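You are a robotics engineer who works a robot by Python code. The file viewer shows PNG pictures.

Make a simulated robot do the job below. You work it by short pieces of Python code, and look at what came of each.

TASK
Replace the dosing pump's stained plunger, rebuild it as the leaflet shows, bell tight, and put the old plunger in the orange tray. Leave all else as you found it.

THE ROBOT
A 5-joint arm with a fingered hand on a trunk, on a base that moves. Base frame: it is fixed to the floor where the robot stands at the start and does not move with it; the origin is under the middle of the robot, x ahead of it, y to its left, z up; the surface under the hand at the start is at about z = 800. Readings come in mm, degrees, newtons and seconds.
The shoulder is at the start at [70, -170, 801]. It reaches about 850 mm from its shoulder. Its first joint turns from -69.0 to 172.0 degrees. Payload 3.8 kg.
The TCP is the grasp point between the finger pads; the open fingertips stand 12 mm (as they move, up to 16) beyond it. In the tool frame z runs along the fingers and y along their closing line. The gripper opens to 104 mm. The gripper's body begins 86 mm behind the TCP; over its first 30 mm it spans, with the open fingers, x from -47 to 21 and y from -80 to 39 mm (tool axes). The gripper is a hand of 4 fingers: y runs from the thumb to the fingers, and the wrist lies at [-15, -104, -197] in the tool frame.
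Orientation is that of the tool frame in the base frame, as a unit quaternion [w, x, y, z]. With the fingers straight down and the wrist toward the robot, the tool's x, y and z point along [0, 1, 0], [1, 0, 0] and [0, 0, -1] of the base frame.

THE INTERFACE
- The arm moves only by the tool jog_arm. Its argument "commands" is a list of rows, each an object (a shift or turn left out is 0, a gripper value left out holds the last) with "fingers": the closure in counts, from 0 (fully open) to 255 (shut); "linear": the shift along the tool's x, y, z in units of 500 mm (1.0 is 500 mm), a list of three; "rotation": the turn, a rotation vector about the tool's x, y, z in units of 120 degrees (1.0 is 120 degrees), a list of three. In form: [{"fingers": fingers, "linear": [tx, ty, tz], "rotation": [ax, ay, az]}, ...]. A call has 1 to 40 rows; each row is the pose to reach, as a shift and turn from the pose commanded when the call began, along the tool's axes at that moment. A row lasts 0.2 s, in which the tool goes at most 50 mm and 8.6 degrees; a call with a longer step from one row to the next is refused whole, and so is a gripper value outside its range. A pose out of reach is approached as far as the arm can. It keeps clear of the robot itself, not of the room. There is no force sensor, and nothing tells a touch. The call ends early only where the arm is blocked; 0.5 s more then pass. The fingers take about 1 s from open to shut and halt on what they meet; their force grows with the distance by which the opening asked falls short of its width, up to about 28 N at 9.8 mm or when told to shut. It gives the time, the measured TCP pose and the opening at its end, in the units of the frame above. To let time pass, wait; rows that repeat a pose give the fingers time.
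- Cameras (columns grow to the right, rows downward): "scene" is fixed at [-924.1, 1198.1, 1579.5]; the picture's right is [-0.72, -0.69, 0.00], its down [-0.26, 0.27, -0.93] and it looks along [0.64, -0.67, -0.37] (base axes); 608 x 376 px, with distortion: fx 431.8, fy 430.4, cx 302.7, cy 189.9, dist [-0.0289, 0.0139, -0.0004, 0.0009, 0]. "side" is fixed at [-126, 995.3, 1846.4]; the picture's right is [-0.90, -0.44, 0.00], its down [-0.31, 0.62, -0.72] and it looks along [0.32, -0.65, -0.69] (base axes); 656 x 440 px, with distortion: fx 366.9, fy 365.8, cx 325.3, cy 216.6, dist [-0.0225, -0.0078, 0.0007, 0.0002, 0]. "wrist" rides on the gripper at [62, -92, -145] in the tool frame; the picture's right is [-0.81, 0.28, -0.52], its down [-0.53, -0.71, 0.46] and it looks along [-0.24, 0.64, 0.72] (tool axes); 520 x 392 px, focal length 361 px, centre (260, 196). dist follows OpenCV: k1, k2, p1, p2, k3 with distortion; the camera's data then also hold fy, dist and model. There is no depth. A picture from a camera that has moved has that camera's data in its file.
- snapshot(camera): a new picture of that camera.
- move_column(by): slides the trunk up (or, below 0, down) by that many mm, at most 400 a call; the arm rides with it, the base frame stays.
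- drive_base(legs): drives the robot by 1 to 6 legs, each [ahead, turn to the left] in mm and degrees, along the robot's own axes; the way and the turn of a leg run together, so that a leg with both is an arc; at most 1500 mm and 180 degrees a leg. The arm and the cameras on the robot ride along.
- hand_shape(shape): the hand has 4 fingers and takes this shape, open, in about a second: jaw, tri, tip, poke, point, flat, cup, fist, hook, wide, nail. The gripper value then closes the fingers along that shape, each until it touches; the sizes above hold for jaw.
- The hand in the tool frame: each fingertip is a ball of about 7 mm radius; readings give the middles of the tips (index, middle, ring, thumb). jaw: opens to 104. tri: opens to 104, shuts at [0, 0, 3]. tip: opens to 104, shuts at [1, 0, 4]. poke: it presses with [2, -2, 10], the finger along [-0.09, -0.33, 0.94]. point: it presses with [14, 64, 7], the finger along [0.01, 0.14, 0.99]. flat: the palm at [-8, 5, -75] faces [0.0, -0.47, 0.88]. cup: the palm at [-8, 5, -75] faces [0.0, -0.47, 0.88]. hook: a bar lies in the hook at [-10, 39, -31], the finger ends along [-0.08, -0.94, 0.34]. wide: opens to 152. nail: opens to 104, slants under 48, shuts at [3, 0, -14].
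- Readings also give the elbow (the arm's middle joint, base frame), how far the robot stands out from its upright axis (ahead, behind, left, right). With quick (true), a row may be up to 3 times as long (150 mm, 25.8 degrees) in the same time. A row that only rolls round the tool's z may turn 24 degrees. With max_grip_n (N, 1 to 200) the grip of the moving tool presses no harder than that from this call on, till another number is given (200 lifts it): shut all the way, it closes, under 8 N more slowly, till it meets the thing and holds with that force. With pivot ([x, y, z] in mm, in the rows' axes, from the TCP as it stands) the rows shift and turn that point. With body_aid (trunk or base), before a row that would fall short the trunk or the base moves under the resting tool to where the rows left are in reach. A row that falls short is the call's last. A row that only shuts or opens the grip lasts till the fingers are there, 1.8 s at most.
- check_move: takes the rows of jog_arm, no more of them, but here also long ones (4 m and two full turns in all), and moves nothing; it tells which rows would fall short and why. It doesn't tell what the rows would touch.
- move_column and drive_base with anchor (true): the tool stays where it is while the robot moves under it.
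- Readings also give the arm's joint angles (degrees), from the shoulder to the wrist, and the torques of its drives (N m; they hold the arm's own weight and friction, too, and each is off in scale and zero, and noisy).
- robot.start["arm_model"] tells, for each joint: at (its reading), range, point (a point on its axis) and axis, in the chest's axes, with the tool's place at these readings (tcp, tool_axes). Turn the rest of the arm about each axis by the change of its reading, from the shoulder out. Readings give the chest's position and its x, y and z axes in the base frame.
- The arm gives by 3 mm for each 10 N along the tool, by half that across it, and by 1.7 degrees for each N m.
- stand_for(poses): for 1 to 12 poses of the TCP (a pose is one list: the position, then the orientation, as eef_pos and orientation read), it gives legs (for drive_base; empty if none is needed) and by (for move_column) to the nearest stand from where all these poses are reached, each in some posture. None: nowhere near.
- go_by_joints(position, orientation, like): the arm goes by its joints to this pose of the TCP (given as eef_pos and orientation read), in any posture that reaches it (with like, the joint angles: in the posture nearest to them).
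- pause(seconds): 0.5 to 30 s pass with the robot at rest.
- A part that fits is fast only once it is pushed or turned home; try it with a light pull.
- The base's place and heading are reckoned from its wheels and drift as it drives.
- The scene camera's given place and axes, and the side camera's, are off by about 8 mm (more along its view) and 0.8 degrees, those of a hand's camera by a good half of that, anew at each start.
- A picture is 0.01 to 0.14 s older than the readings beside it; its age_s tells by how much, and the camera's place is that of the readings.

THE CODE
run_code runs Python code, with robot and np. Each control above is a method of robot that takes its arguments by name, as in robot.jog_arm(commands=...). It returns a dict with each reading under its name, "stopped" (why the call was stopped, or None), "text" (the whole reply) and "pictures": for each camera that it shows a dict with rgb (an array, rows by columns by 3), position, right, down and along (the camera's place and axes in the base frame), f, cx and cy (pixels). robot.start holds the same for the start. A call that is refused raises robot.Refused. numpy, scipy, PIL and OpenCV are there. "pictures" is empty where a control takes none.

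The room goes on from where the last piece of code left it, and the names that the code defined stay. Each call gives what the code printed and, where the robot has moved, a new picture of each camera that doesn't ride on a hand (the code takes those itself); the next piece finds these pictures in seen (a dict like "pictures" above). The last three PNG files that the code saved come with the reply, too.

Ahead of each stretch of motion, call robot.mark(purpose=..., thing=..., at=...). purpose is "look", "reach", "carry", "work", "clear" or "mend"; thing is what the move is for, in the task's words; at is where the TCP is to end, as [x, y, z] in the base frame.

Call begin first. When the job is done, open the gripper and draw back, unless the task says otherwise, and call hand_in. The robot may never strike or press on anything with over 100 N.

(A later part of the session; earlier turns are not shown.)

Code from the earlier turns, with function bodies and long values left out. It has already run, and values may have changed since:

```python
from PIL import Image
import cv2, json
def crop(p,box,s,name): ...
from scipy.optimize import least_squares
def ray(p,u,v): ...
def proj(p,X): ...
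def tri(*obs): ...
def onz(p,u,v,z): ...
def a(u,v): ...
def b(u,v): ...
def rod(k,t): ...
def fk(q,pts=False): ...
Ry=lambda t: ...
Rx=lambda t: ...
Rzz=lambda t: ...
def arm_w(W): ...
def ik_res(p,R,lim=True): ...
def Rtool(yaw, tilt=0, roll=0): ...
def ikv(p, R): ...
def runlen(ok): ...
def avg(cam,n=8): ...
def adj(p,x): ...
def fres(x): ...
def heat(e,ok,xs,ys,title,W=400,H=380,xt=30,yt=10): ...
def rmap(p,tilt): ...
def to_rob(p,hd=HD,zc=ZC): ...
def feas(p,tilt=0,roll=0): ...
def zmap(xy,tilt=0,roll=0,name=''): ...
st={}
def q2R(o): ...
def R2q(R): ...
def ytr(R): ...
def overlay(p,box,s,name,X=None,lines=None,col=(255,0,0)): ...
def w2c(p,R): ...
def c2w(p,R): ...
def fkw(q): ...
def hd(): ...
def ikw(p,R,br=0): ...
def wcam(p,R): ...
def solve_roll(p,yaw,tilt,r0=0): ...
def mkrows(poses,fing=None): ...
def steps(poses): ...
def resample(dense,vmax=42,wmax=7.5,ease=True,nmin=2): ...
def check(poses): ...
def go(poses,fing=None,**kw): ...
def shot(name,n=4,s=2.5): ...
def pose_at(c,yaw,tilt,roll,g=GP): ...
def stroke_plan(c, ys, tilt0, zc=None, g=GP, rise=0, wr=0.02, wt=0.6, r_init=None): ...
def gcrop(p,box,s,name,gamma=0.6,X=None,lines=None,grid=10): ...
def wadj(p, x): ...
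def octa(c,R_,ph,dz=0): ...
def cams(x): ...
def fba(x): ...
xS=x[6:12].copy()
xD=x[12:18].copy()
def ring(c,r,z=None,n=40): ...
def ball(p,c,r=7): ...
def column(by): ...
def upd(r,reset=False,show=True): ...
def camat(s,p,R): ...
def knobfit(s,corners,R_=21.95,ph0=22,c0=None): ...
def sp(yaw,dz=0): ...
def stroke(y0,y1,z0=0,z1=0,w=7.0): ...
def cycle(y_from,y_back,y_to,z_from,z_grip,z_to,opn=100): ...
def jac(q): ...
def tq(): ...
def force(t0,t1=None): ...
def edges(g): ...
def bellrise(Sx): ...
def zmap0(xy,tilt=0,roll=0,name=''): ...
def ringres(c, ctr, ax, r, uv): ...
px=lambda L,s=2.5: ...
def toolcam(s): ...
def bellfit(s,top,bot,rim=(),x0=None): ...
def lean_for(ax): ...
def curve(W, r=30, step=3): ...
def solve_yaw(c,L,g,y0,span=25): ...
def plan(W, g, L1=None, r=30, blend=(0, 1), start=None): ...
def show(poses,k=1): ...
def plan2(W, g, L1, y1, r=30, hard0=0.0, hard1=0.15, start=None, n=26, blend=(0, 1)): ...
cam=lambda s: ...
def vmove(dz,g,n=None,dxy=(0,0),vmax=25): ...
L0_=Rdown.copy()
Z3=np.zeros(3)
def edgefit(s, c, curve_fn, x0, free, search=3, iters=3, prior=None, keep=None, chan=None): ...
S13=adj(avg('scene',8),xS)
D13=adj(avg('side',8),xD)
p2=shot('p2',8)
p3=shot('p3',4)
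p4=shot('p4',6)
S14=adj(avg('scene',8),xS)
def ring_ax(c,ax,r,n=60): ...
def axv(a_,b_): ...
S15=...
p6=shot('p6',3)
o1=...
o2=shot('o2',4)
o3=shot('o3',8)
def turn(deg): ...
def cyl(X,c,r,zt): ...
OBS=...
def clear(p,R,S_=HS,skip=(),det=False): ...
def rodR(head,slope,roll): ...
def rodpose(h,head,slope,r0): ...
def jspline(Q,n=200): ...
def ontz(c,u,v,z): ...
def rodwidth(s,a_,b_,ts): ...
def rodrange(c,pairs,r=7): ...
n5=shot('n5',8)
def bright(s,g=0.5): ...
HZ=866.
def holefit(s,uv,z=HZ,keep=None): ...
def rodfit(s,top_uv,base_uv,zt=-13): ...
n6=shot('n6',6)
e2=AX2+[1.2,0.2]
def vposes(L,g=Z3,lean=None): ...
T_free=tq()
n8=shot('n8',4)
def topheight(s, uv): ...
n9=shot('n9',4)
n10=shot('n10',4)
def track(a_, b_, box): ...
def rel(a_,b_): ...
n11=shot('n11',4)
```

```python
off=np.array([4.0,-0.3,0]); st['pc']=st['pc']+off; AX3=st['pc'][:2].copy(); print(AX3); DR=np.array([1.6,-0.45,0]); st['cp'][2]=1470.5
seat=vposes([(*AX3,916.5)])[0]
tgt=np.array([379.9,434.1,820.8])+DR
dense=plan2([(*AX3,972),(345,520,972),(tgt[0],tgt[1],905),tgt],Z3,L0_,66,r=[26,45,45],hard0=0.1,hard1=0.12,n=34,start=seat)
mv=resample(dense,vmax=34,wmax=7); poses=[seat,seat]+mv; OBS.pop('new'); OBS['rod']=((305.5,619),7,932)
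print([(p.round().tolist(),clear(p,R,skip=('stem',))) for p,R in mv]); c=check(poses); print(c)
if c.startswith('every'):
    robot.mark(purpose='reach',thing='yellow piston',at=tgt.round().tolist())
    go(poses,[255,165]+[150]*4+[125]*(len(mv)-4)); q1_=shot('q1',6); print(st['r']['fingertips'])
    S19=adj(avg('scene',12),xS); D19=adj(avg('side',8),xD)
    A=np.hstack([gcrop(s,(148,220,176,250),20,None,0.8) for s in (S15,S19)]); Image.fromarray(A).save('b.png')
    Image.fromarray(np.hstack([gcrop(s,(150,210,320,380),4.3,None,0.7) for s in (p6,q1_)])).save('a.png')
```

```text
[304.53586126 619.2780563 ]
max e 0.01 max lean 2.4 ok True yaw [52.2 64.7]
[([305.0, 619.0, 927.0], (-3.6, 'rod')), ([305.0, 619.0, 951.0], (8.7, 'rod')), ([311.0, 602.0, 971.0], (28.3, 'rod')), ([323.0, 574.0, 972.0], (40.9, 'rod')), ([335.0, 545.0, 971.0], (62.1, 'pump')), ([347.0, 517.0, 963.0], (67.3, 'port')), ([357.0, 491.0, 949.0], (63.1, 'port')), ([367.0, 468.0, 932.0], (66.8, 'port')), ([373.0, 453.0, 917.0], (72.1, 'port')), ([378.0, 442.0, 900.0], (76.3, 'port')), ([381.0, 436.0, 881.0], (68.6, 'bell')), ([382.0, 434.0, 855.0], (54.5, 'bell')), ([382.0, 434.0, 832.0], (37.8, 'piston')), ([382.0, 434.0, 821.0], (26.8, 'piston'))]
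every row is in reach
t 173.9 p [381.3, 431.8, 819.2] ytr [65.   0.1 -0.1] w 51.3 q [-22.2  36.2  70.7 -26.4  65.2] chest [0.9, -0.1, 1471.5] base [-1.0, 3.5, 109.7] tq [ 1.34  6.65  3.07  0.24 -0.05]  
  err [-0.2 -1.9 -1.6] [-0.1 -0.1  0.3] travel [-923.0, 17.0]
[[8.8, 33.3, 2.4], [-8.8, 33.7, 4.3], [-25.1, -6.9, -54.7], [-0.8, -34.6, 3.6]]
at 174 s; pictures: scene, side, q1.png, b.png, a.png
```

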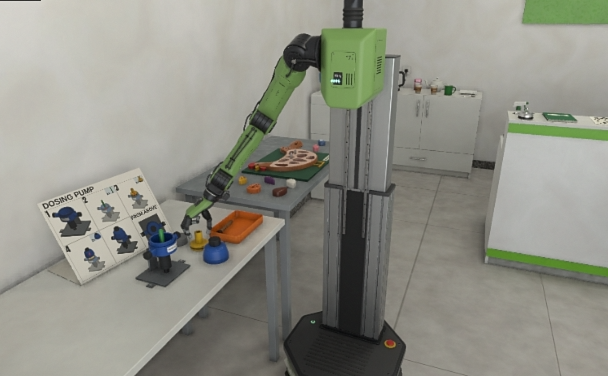

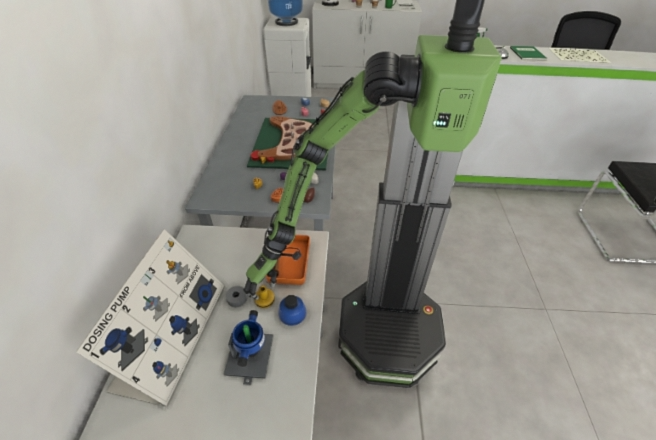

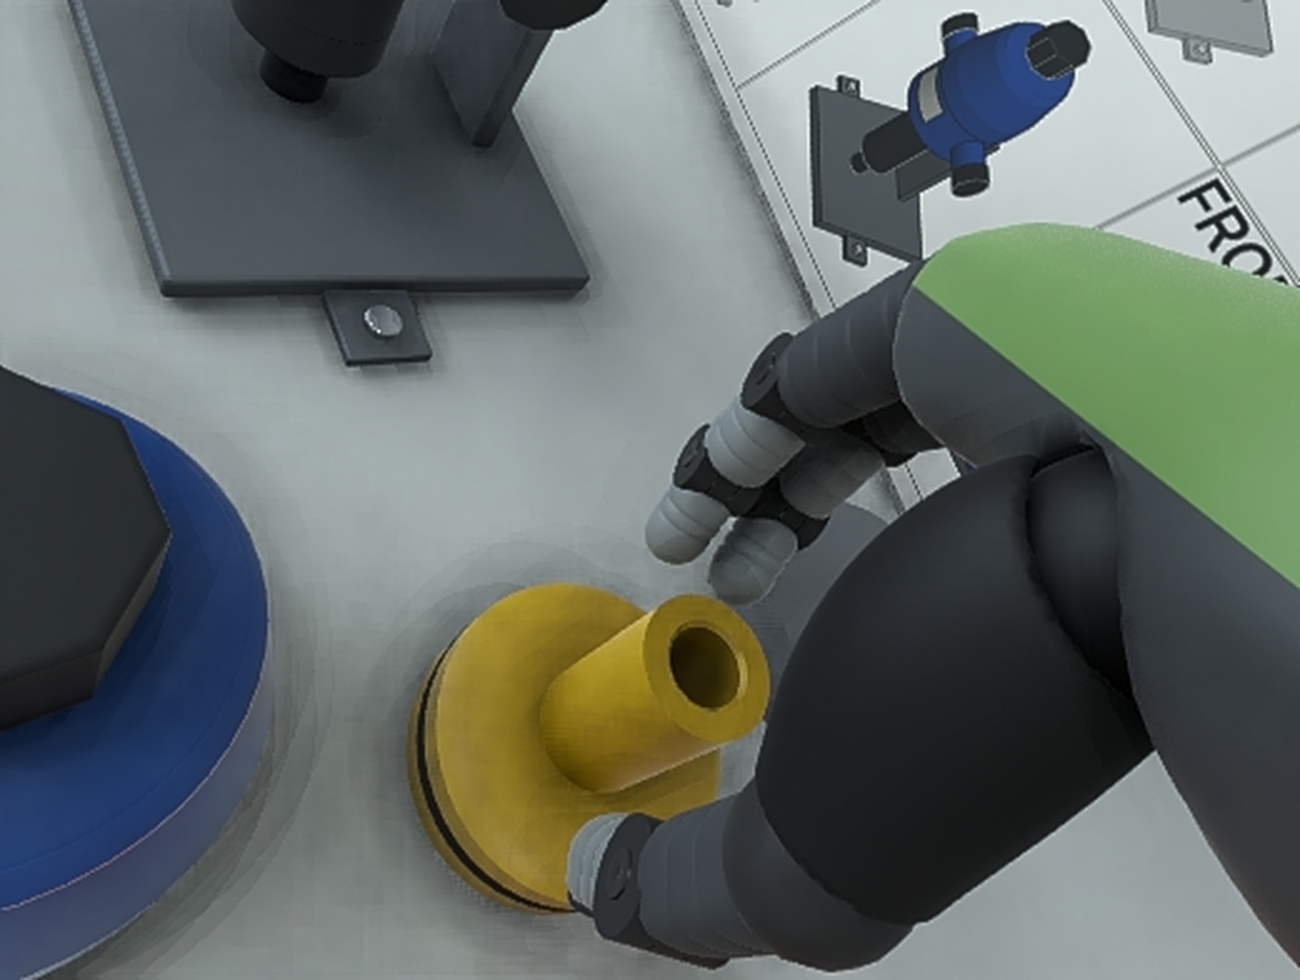

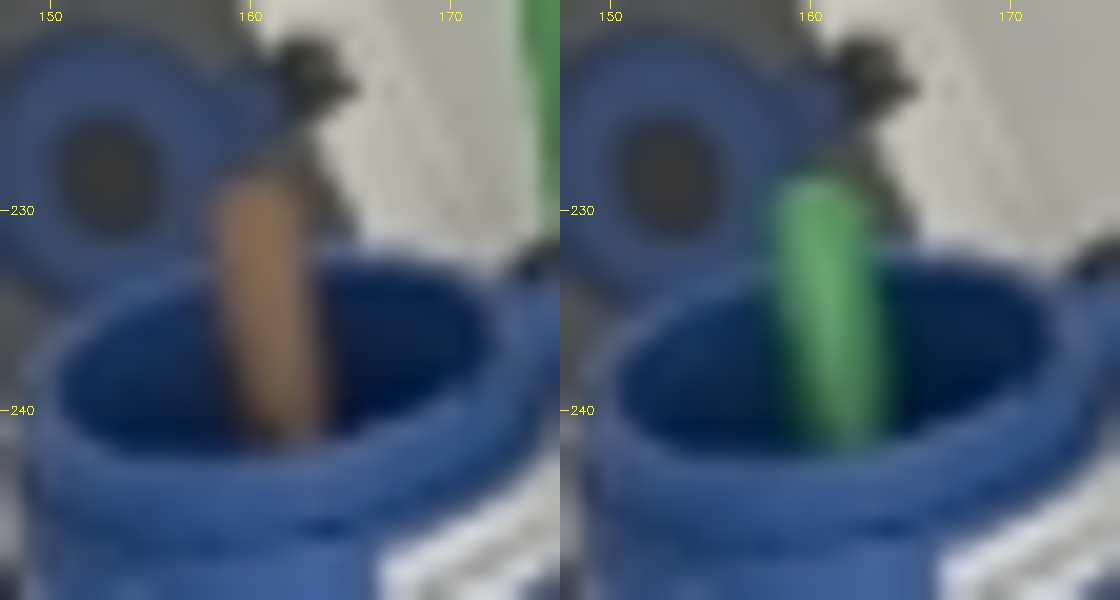

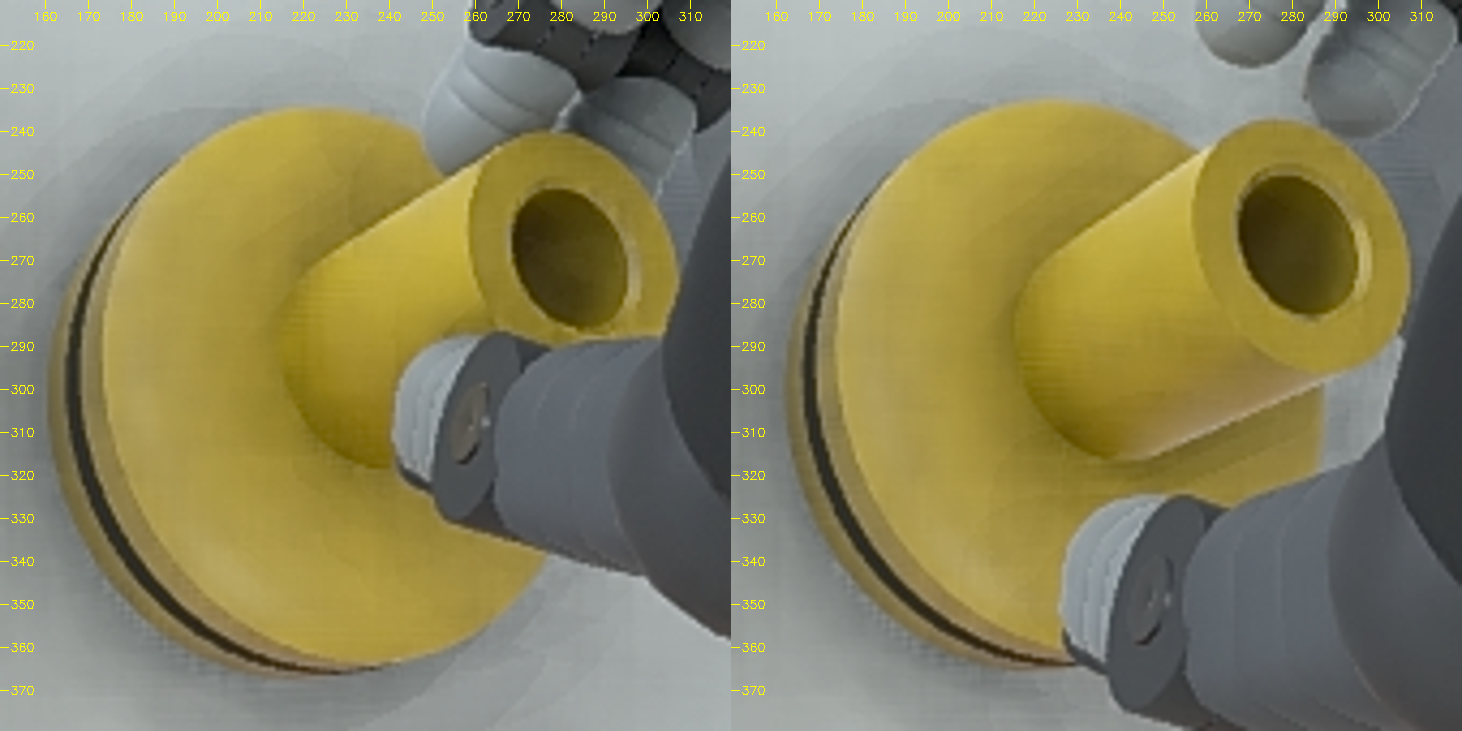

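```python
go([(st['pc'],st['Rc'])],[255],max_grip_n=20); print(st['r']['fingertips'])
robot.mark(purpose='carry',thing='yellow piston (onto the plunger)',at=[305,619,921])
p0=st['pc'].copy(); tgt=np.array([304.3,618.5,1004])+DR
dense=plan2([(p0[0],p0[1],912),(p0[0]-24,p0[1]+55,1008),tgt],Z3,L0_,39,r=[50,65],hard0=0.12,hard1=0.08,n=30)
poses=resample(dense,vmax=32,wmax=7)
PS=np.array([(30*np.cos(a_),30*np.sin(a_),49,7) for a_ in np.linspace(0,6.28,12)]+[(0,0,49,7)])
cl=[clear(p,R,PS,skip=('stem','piston')) for p,R in poses]; print(cl); c=check(poses); print(c)
if c.startswith('every') and min(x[0] for x in cl[2:])>8:
    go(poses); T_free=tq(); q2_=shot('q2',6); print(st['r']['fingertips']); S20=adj(avg('scene',10),xS)
    Image.fromarray(np.hstack([gcrop(s,(95,215,315,392),3.5,None,0.6) for s in (p4,q2_)])).save('a.png')
    Image.fromarray(np.hstack([gcrop(s,(140,198,180,248),16,None,0.8) for s in (S14,S20)])).save('b.png')
```

```text
t 175.8 p [381.2, 432.3, 819.1] ytr [64.9  0.1 -0. ] w 22.5 q [-22.1  36.1  70.6 -26.5  65.2] chest [0.7, 0.2, 1471.5] base [-1.0, 3.5, 109.7] tq [ 1.11  7.13  2.71  0.26 -0.09]  
  err [-0.3 -1.4 -1.7] [-0.1  0.   0.2] travel [-923.0, 17.0]
[[8.2, 14.9, 4.4], [-8.8, 19.1, 4.0], [-25.1, -6.9, -54.7], [0.1, -21.8, 3.7]]
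max e 0.01 max lean 4.7 ok True yaw [64.7 37.6]
[(9.9, 'floor'), (24.9, 'bell'), (26.2, 'bell'), (36.4, 'bell'), (49.5, 'bell'), (56.1, 'port'), (49.2, 'port'), (46.9, 'port'), (50.8, 'port'), (56.5, 'pump'), (47.0, 'rod'), (23.5, 'rod'), (16.8, 'rod'), (16.5, 'rod'), (16.0, 'rod')]
every row is in reach
t 179.4 p [304.5, 617.8, 1001.4] ytr [37.8  0.2 -0.1] w 19.3 q [ 10.7  34.7  82.6 -80.6  68.9] chest [0.7, 0.3, 1471.5] base [-1.0, 3.5, 109.7] tq [ 8.38  7.77  4.73  0.34 -0.02]  
  err [-1.4 -0.2 -2.6] [-0.2  0.1  0.2] travel [-923.0, 17.0]
[[7.9, 12.9, 4.1], [-9.1, 18.6, 2.8], [-24.5, -6.0, -64.9], [-0.2, -18.2, 1.9]]
at 179 s; pictures: scene, side, q2.png, a.png, b.png
```

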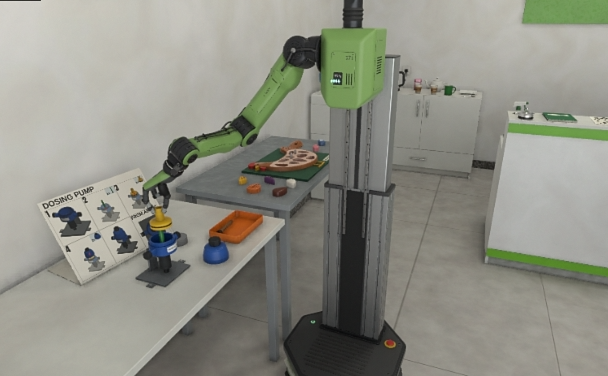

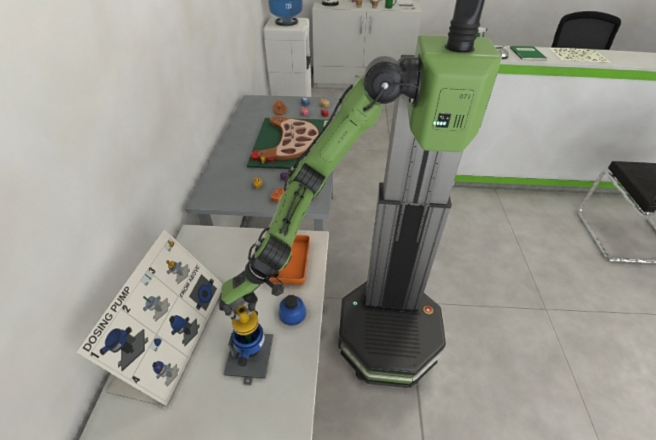

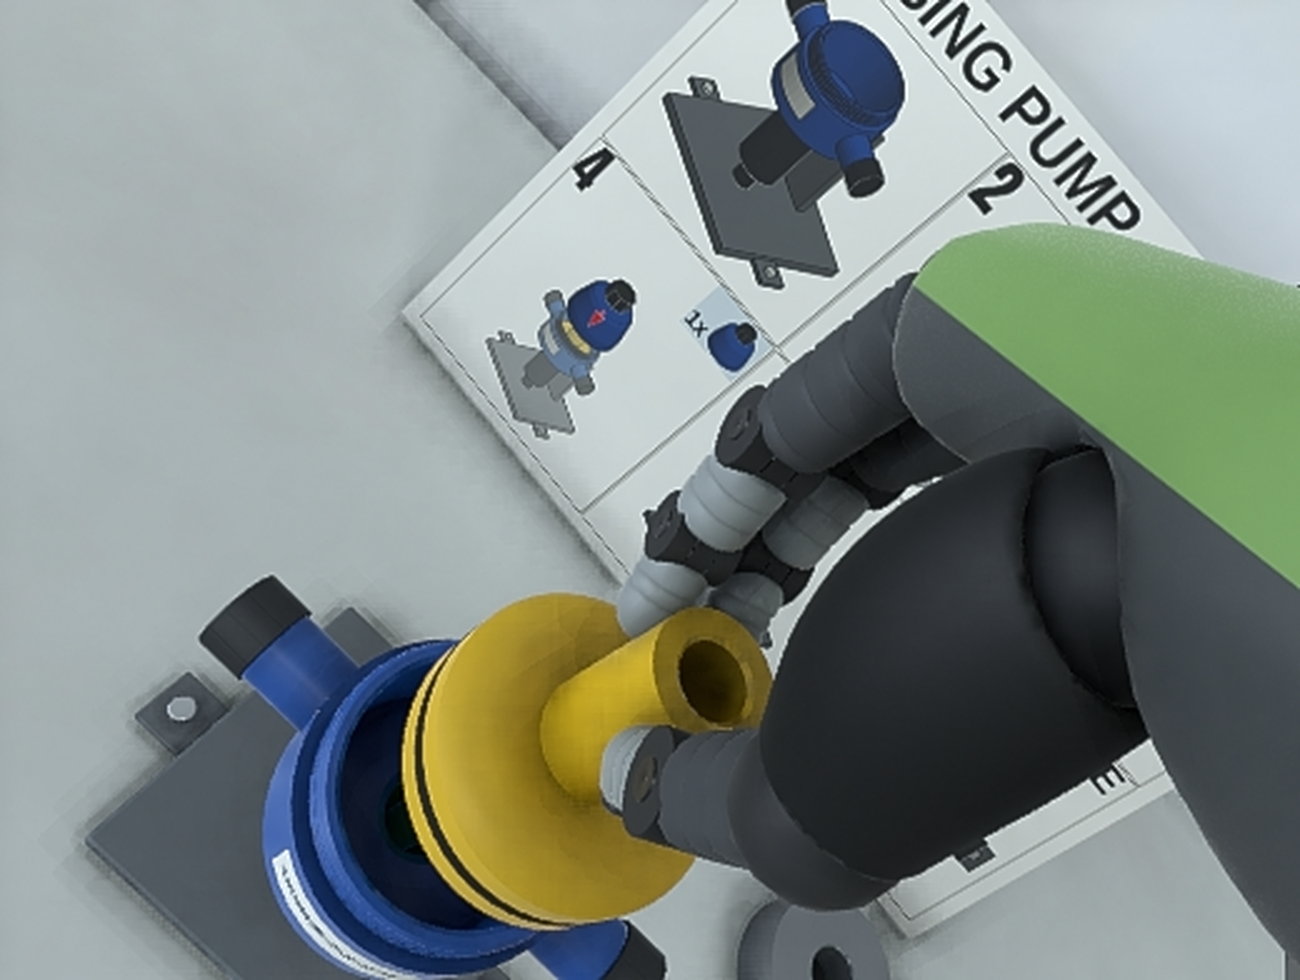

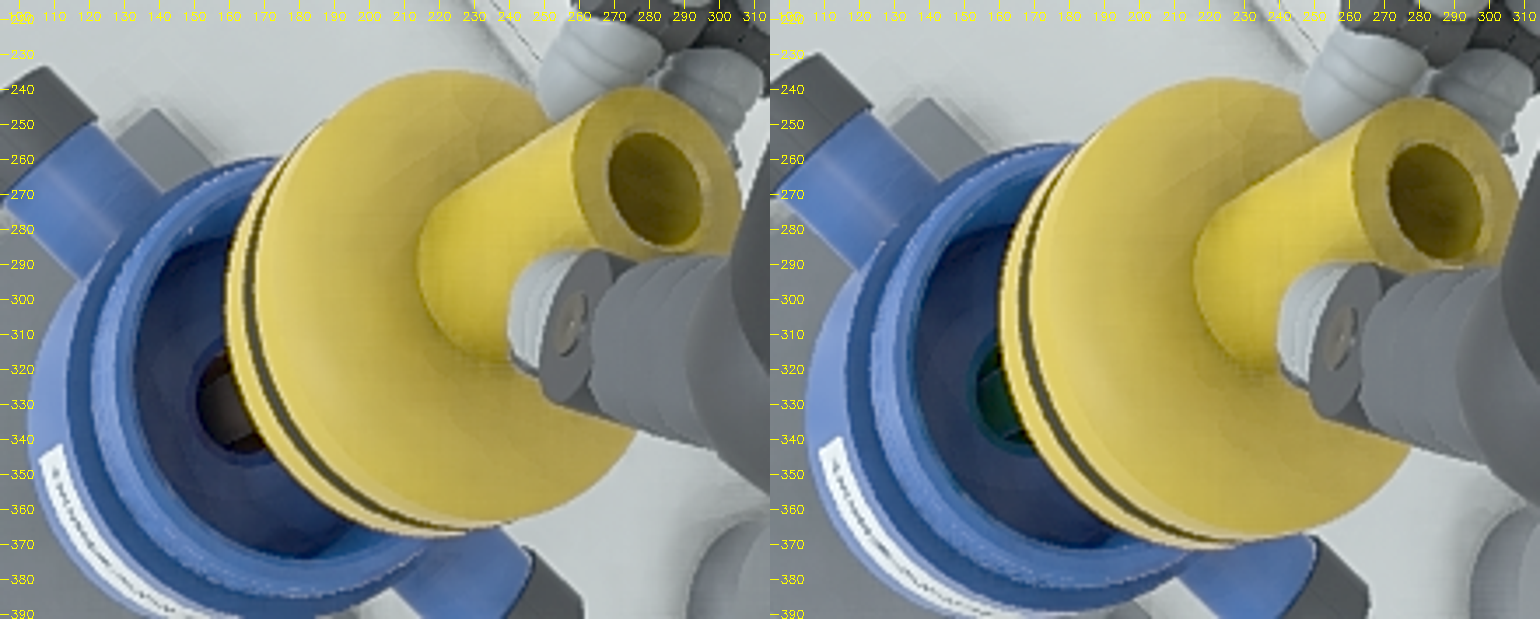

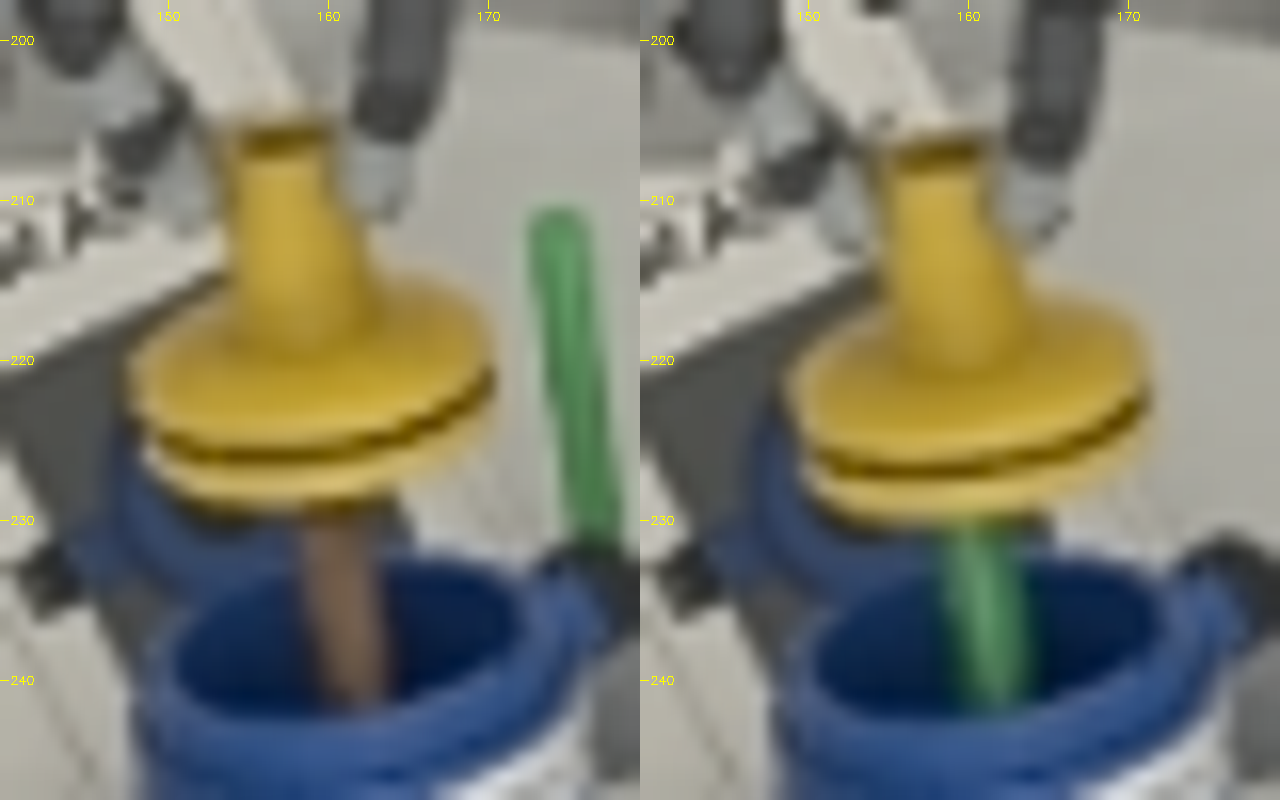

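```python
def yellow(s):
    im=s['rgb'].astype(float); return cv2.dilate(((im[...,0]>im[...,2]+25)).astype(np.uint8),np.ones((7,7)))>0
def neckfit(s,c0,r=None,zfix=None):
    tc=toolcam(s); ym=yellow(s); up_=s['tR'].T@np.array([0,0,-1.]); ax=up_+BIAS; ax/=np.linalg.norm(ax)
    im=s['rgb'].astype(float); bl=cv2.erode((im[...,2]>im[...,0]+12).astype(np.uint8),np.ones((5,5)))>0
    kp=lambda k,u:0<u[1]<390 and bl[int(u[1]),int(u[0])] and not ym[int(u[1]),int(u[0])]
    x=np.r_[c0,NR if r is None else r]
    return edgefit(bright(s),tc,lambda x:[ring_ax(x[:3],ax,x[3],120)],x,[0,1] if zfix else [0,1,2],search=2.5,keep=kp),ax
BIAS=np.array([0.03,0,0]); NR=36.3
res={}
for nm,s,c0 in (('o1',o1,(-.5,0,23.5)),('n5',n5,(-1,-.6,149)),('o3',o3,(1.5,.7,149)),('n6',n6,(0,-1,92.5))):
    (x,n,m),ax=neckfit(s,c0); res[nm]=x; print(nm,x.round(2),n,m,'world',(s['tp']+s['tR']@x[:3]).round(1))
ims=[gcrop(toolcam(s),(95,200,315,392),3.2,None,0.5,lines=[ring_ax(res[nm][:3],ax,NR)]) for nm,s in (('o1',o1),('n5',n5))]
Image.fromarray(np.hstack(ims)).save('a.png')
```

```text
o1 [-1.63  0.73 22.75 36.3 ] 61 0.17 world [306.2 619.  898.9]
n5 [ -2.16   1.79 149.94  36.3 ] 111 0.25 world [305.4 618.8 897. ]
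o3 [  0.46   2.8  150.44  36.3 ] 107 0.25 world [303.6 619.4 896.7]
n6 [ 1.14 -2.25 89.18 36.3 ] 62 0.48 world [301.2 618.3 901.3]
at 179 s; pictures: a.png
```

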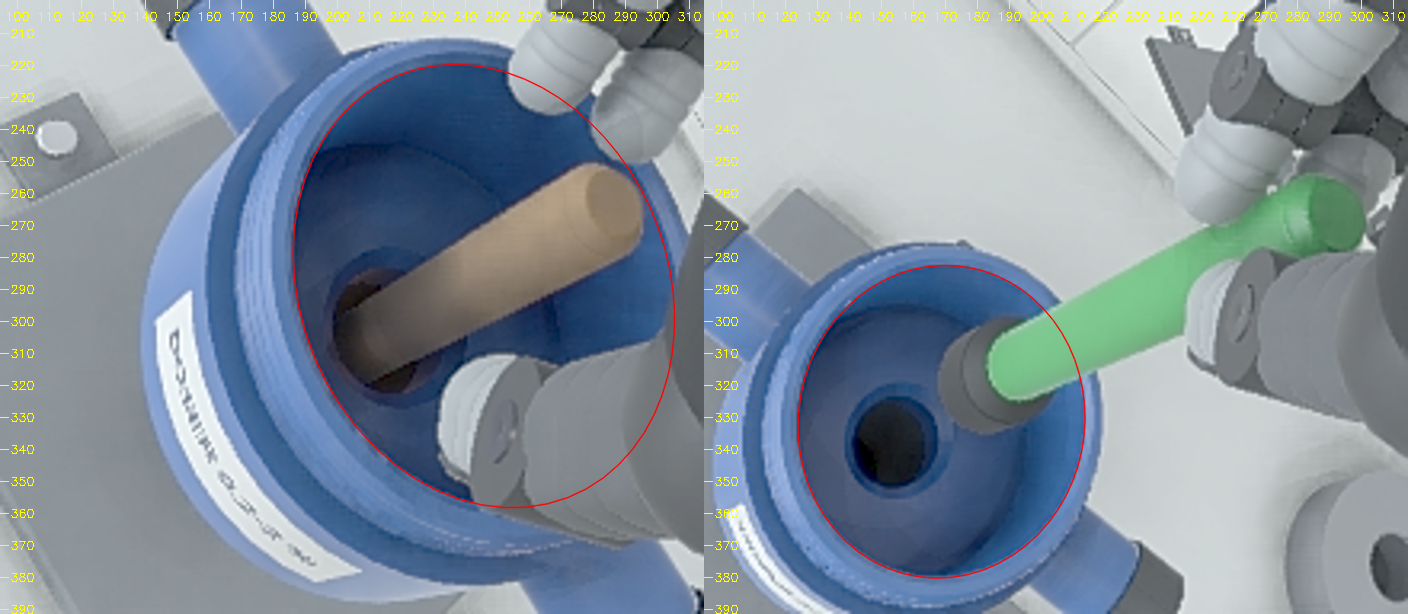

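```python
BIAS=np.zeros(3); NR=36.05
def sil_pts(s,ctr,angs,r0=35,r1=85):
    # outer yellow outline along rays from ctr (pixels)
    im=cv2.GaussianBlur(s['rgb'].astype(np.float32),(0,0),0.5); out=[]
    for a_ in np.radians(angs):
        ds=np.arange(r0,r1,.2); Q=(np.array(ctr)+ds[:,None]*[np.cos(a_),np.sin(a_)]).astype(np.float32); v=cv2.remap(im,Q[None,:,0].copy(),Q[None,:,1].copy(),cv2.INTER_LINEAR)[0]
        yl=(v[:,0]-v[:,2])/(v.sum(1)+30)>0.12; i=np.where(yl)[0].max(); g=np.linalg.norm(v[4:]-v[:-4],axis=1); lo=max(0,i-12); j=lo+np.argmax(g[lo:i+10]); out.append(Q[j+2])
    return np.array(out,float)
def pisfit(s,zt,dims=None):
    tc=toolcam(s); up_=s['tR'].T@np.array([0,0,-1.])
    t0=ontz(tc,*{id(q2_):(285,271.5)}.get(id(s),(283,267.5)),zt)
    T_,n,m=edgefit(s,tc,lambda x:[ring_ax(x[:3],up_,14)],t0,[0,1],keep=lambda k,uv:uv[1]<282 and uv[0]<302)
    lo=sil_pts(s,(220,302),np.arange(100,205,8)); hi=sil_pts(s,(220,302),np.r_[np.arange(245,290,8),np.arange(62,80,8)] if s is not q1_ else np.arange(245,300,8))
    def f(z):
        ax=up_ if dims is None else axv(z[0],z[1]); h1,h2,r=z if dims is None else dims
        return np.r_[ringres(tc,T_+ax*h1,ax,r,lo),ringres(tc,T_+ax*h2,ax,r,hi)]
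    r=least_squares(f,[66,50,35.3] if dims is None else [0,0],loss='soft_l1',f_scale=.3); return T_,r.x,np.abs(r.fun).max().round(1)
T_,dims,m=pisfit(q1_,-10.8); print('q1',T_.round(1),dims.round(1),m)
for nm,s,zt in (('p4',p4,-9.5),('q2',q2_,-11.3)):
    T_,a_,m=pisfit(s,zt,dims); B_=T_+axv(*a_)*dims[0]; zn=s['tp'][2]-900
    (x,n,mm),ax=neckfit(s,(0,0,zn),zfix=True); axisAt=x[:3]+ax*(B_[2]-x[2])
    print(nm,'top',T_.round(1),'tilt',a_.round(3),m,'bottom',B_.round(1),'neck',x.round(1),n,mm,'bottom-axis',(B_-axisAt).round(1))
gcrop(toolcam(q2_),(95,215,315,392),5.5,'a.png',0.6,lines=[ring_ax(x[:3],ax,NR),ring_ax(T_,ax,14),ring_ax(B_,axv(*a_),dims[2]),ring_ax(T_+axv(*a_)*dims[1],axv(*a_),dims[2])])
```

```text
q1 [ -0.3  -2.1 -10.8] [63.8 46.2 35. ] 2.5
p4 top [-1.7 -1.9 -9.5] tilt [ 0.047 -0.024] 1.5 bottom [ 1.3 -3.4 54.2] neck [  1.8  -0.4 106.5  36. ] 53 0.23 bottom-axis [-0.4 -2.8 -0. ]
q2 top [ -2.7  -4.2 -11.3] tilt [ 0.044 -0.013] 1.7 bottom [ 0.1 -5.  52.4] neck [  1.8   0.6 101.4  36. ] 50 0.26 bottom-axis [-1.6 -5.5 -0. ]
at 179 s; pictures: a.png
```

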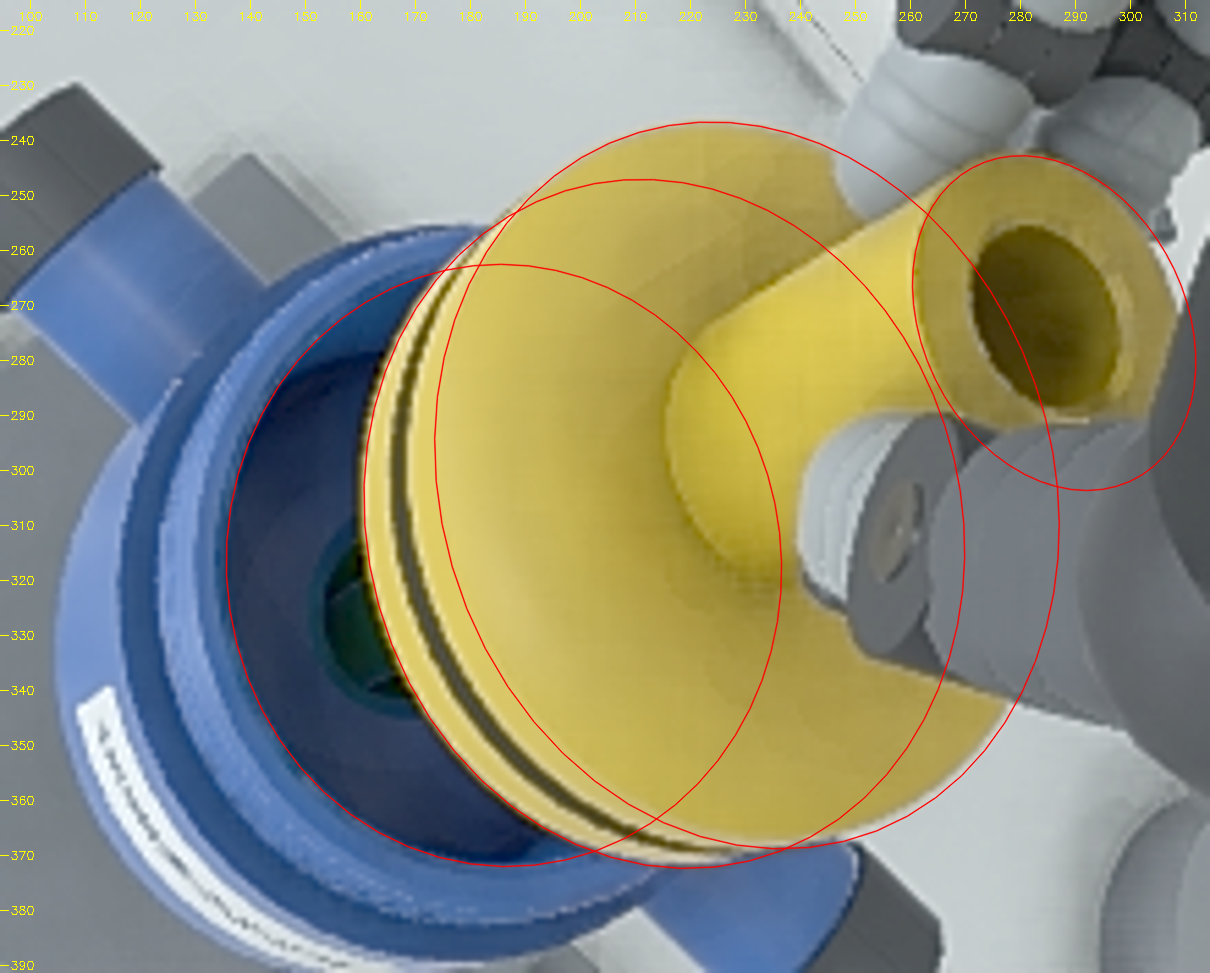

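```python
(x3,n,mm),ax3=neckfit(p3,(-1,0,20.9),zfix=True); print('p3 neck',x3.round(1),n,mm)
(x2,n,mm),ax3=neckfit(p2,(0,-1,24),zfix=True); print('p2 neck',x2.round(1),n,mm,'stem top p2 (-0.2,-2,-6.1)')
D20=adj(avg('side',12),xD)
# fixed cameras: disc centre against the pump's axis as those cameras see it
axc=tri((S13,160.1,230.1),(D13,245.0,327.2))[0]; print(axc)
def ymask(p): im=p['rgb'].astype(float); return (im[...,0]-im[...,2])
for p,box in ((S20,(140,198,180,248)),(D20,(222,298,268,356))):
    L=[ring(axc,35,z) for z in (946,962)]+[ring(axc,14,1010)]
    x,n,m=edgefit(p,p,lambda x:[ring(x[:3],35.3,n=60)],[axc[0],axc[1],960.],[0,1],search=1.5,keep=lambda k,u:True); print(x.round(1),n,m)
A=gcrop(S20,(140,198,180,248),16,None,0.8,lines=[ring(axc,35.3,z) for z in (946,962)]+[ring(axc,14,1012),ring(axc,41,901)])
B=gcrop(D20,(222,298,268,348),16,None,0.8,lines=[ring(axc,35.3,z) for z in (946,962)]+[ring(axc,14,1012),ring(axc,41,901)])
Image.fromarray(np.hstack([A,B])).save('a.png')
```

```text
p3 neck [-0.5 -0.6 20.9 36. ] 7 0.14
p2 neck [-0.9 -0.6 24.  36. ] 11 0.19 stem top p2 (-0.2,-2,-6.1)
[304.2 624.2 931.8]
[302.7 626.4 960. ] 35 0.44
[298.3 625.  960. ] 55 0.33
at 179 s; pictures: a.png
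```

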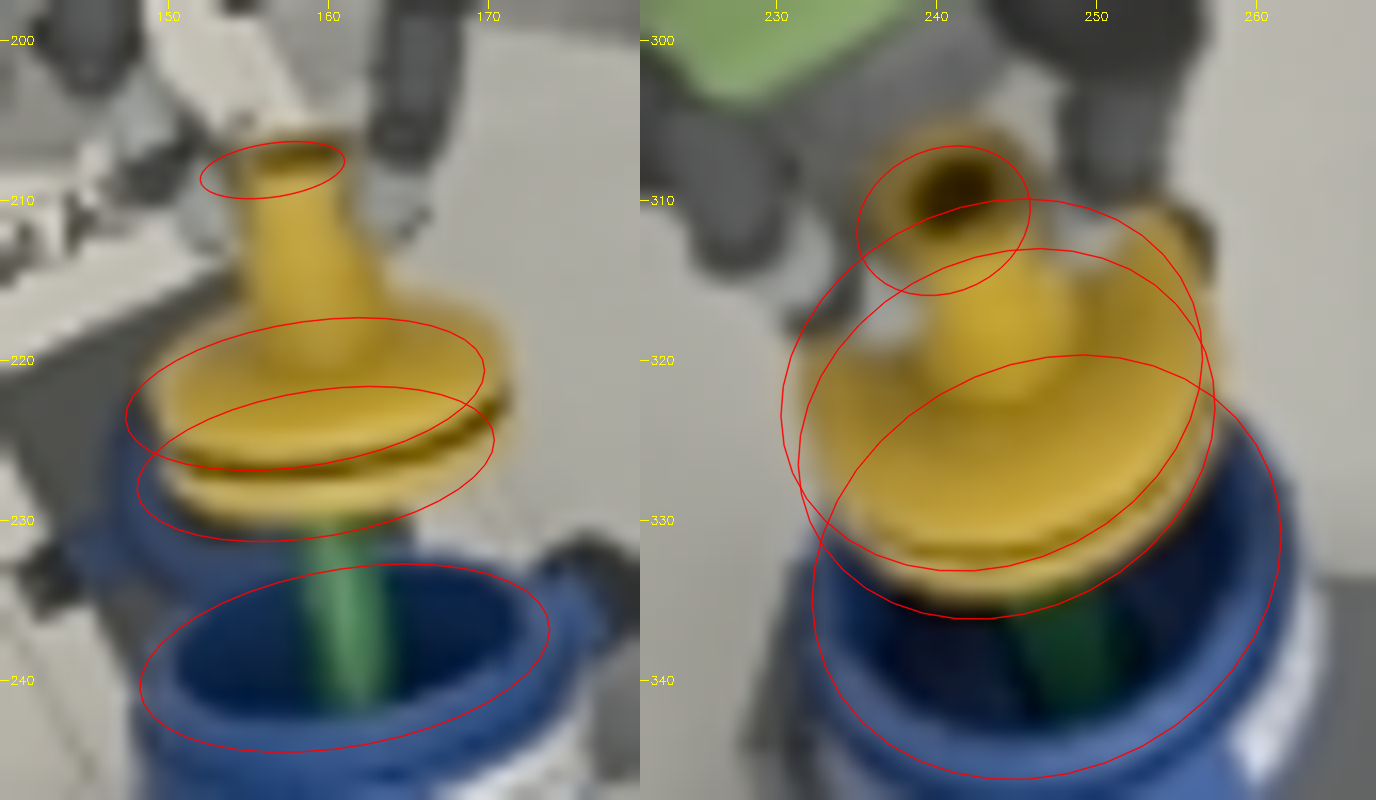

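```python
robot.mark(purpose='work',thing='yellow piston (slide over the plunger into the body)',at=[306,622,918])
AX4=(st['pc']+st['Rc']@np.array([2.3,3.0,0]))[:2]; print(AX4)
go(vposes([(*AX4,1002),(*AX4,997),(*AX4,991),(*AX4,985),(*AX4,977),(*AX4,968),(*AX4,962)])); print(force(T_free)); T_free=tq(); q3_=shot('q3',6); S21=adj(avg('scene',10),xS); D21=adj(avg('side',10),xD)
A=gcrop(S21,(140,205,180,255),16,None,0.8,lines=[ring(axc,35.3,z) for z in (907,923)]+[ring(axc,14,973)])
B=gcrop(D21,(222,305,268,355),16,None,0.8,lines=[ring(axc,35.3,z) for z in (907,923)]+[ring(axc,14,973)])
Image.fromarray(np.hstack([A,B])).save('a.png')
```

```text
[306.87654917 621.701897  ]
t 181.1 p [306.4, 621.8, 960.8] ytr [45.2 -0.   0. ] w 19.6 q [  9.7  33.1  75.4 -68.4  63.5] chest [0.8, 0.2, 1471.5] base [-1.0, 3.5, 109.7] tq [ 8.36  6.94  4.61  0.43 -0.02]  
  err [-0.5  0.1 -1.2] [ 0.  -0.   0.4] travel [-923.0, 17.0]
[-0.75  0.49 -1.33  0.02]
at 181 s; pictures: scene, side, q3.png, a.png
```

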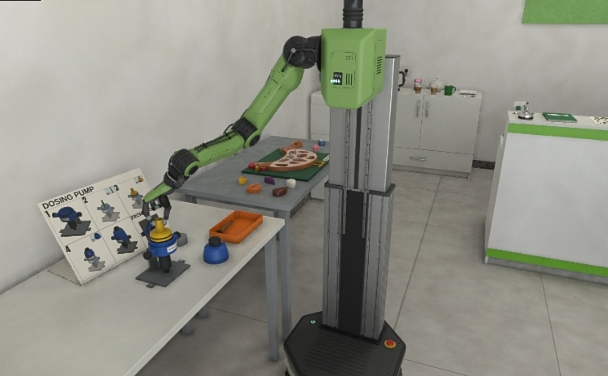

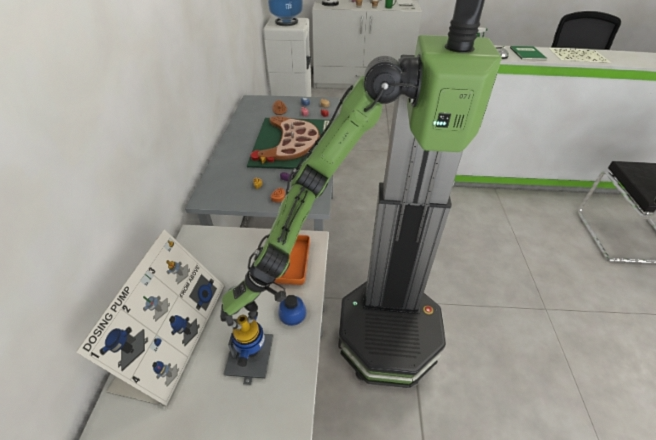

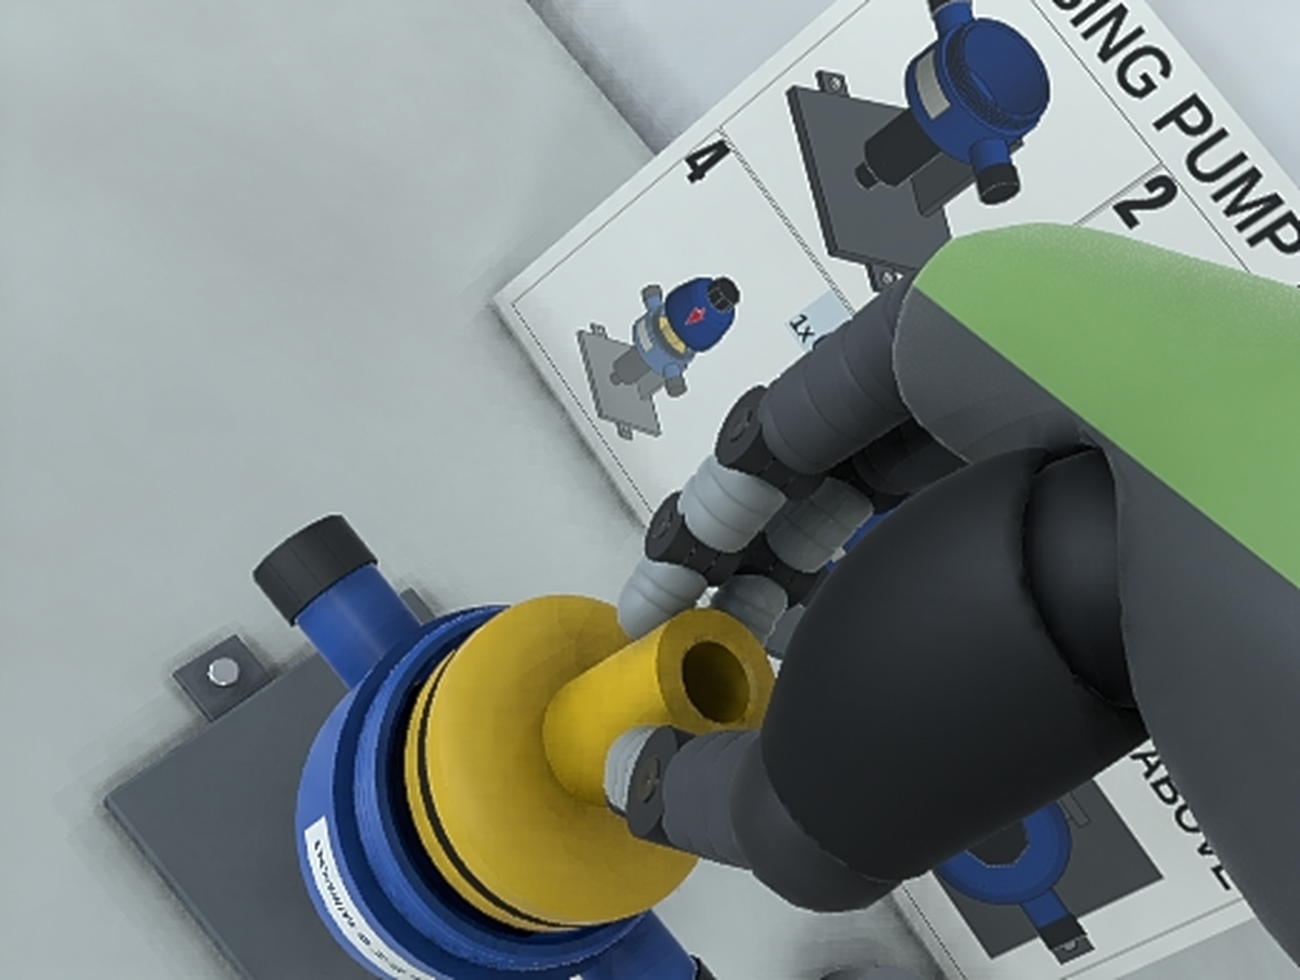

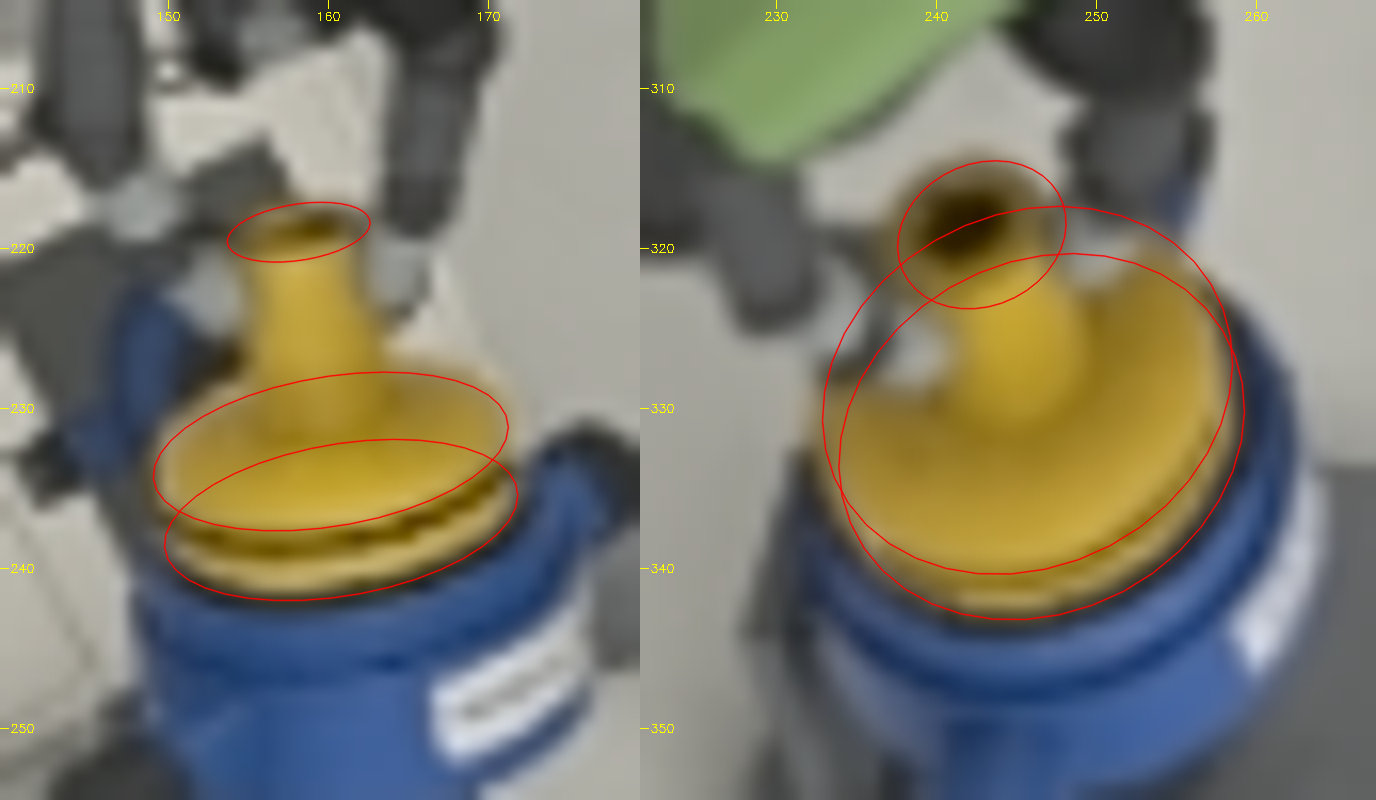

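```python
AX4=AX4+[-0.7,0.2]
go(vposes([(*AX4,957),(*AX4,952),(*AX4,946),(*AX4,938),(*AX4,930),(*AX4,925)])); f_=force(T_free); print(f_); q4_=shot('q4',3)
if abs(f_[2])<6:
    T_free=tq(); go(vposes([(*AX4,921),(*AX4,918),(*AX4,916.5)])); print(force(T_free)); q5_=shot('q5',5)
    Image.fromarray(np.hstack([gcrop(s,(140,200,320,380),4,None,0.6) for s in (p3,q5_)])).save('a.png')
```

```text
t 182.7 p [305.9, 620.6, 923.4] ytr [51.   0.2 -0.2] w 19.6 q [  9.8  31.3  68.3 -58.5  58.6] chest [0.7, 0.3, 1471.5] base [-1.0, 3.5, 109.7] tq [8.36 7.17 4.33 0.49 0.  ]  
  err [-0.3 -1.3 -1.6] [-0.3 -0.   0.2] travel [-923.0, 17.0]
[ 0.75  1.07 -1.13 -0.01]
t 183.4 p [305.5, 622.8, 918.9] ytr [52.2 -0.2  0.1] w 19.7 q [ 10.   31.   66.7 -56.2  57.6] chest [-0.6, -0.8, 1470.7] base [-1.0, 3.5, 109.7] tq [ 5.54  6.55  2.97 -0.06 -0.2 ]  
  err [-0.7  0.9  2.4] [ 0.2 -0.1  0.2] travel [-923.0, 17.0]
[ 0.76 -1.97 -2.73  0.13]
at 183 s; pictures: scene, side, q4.png, q5.png, a.png
```

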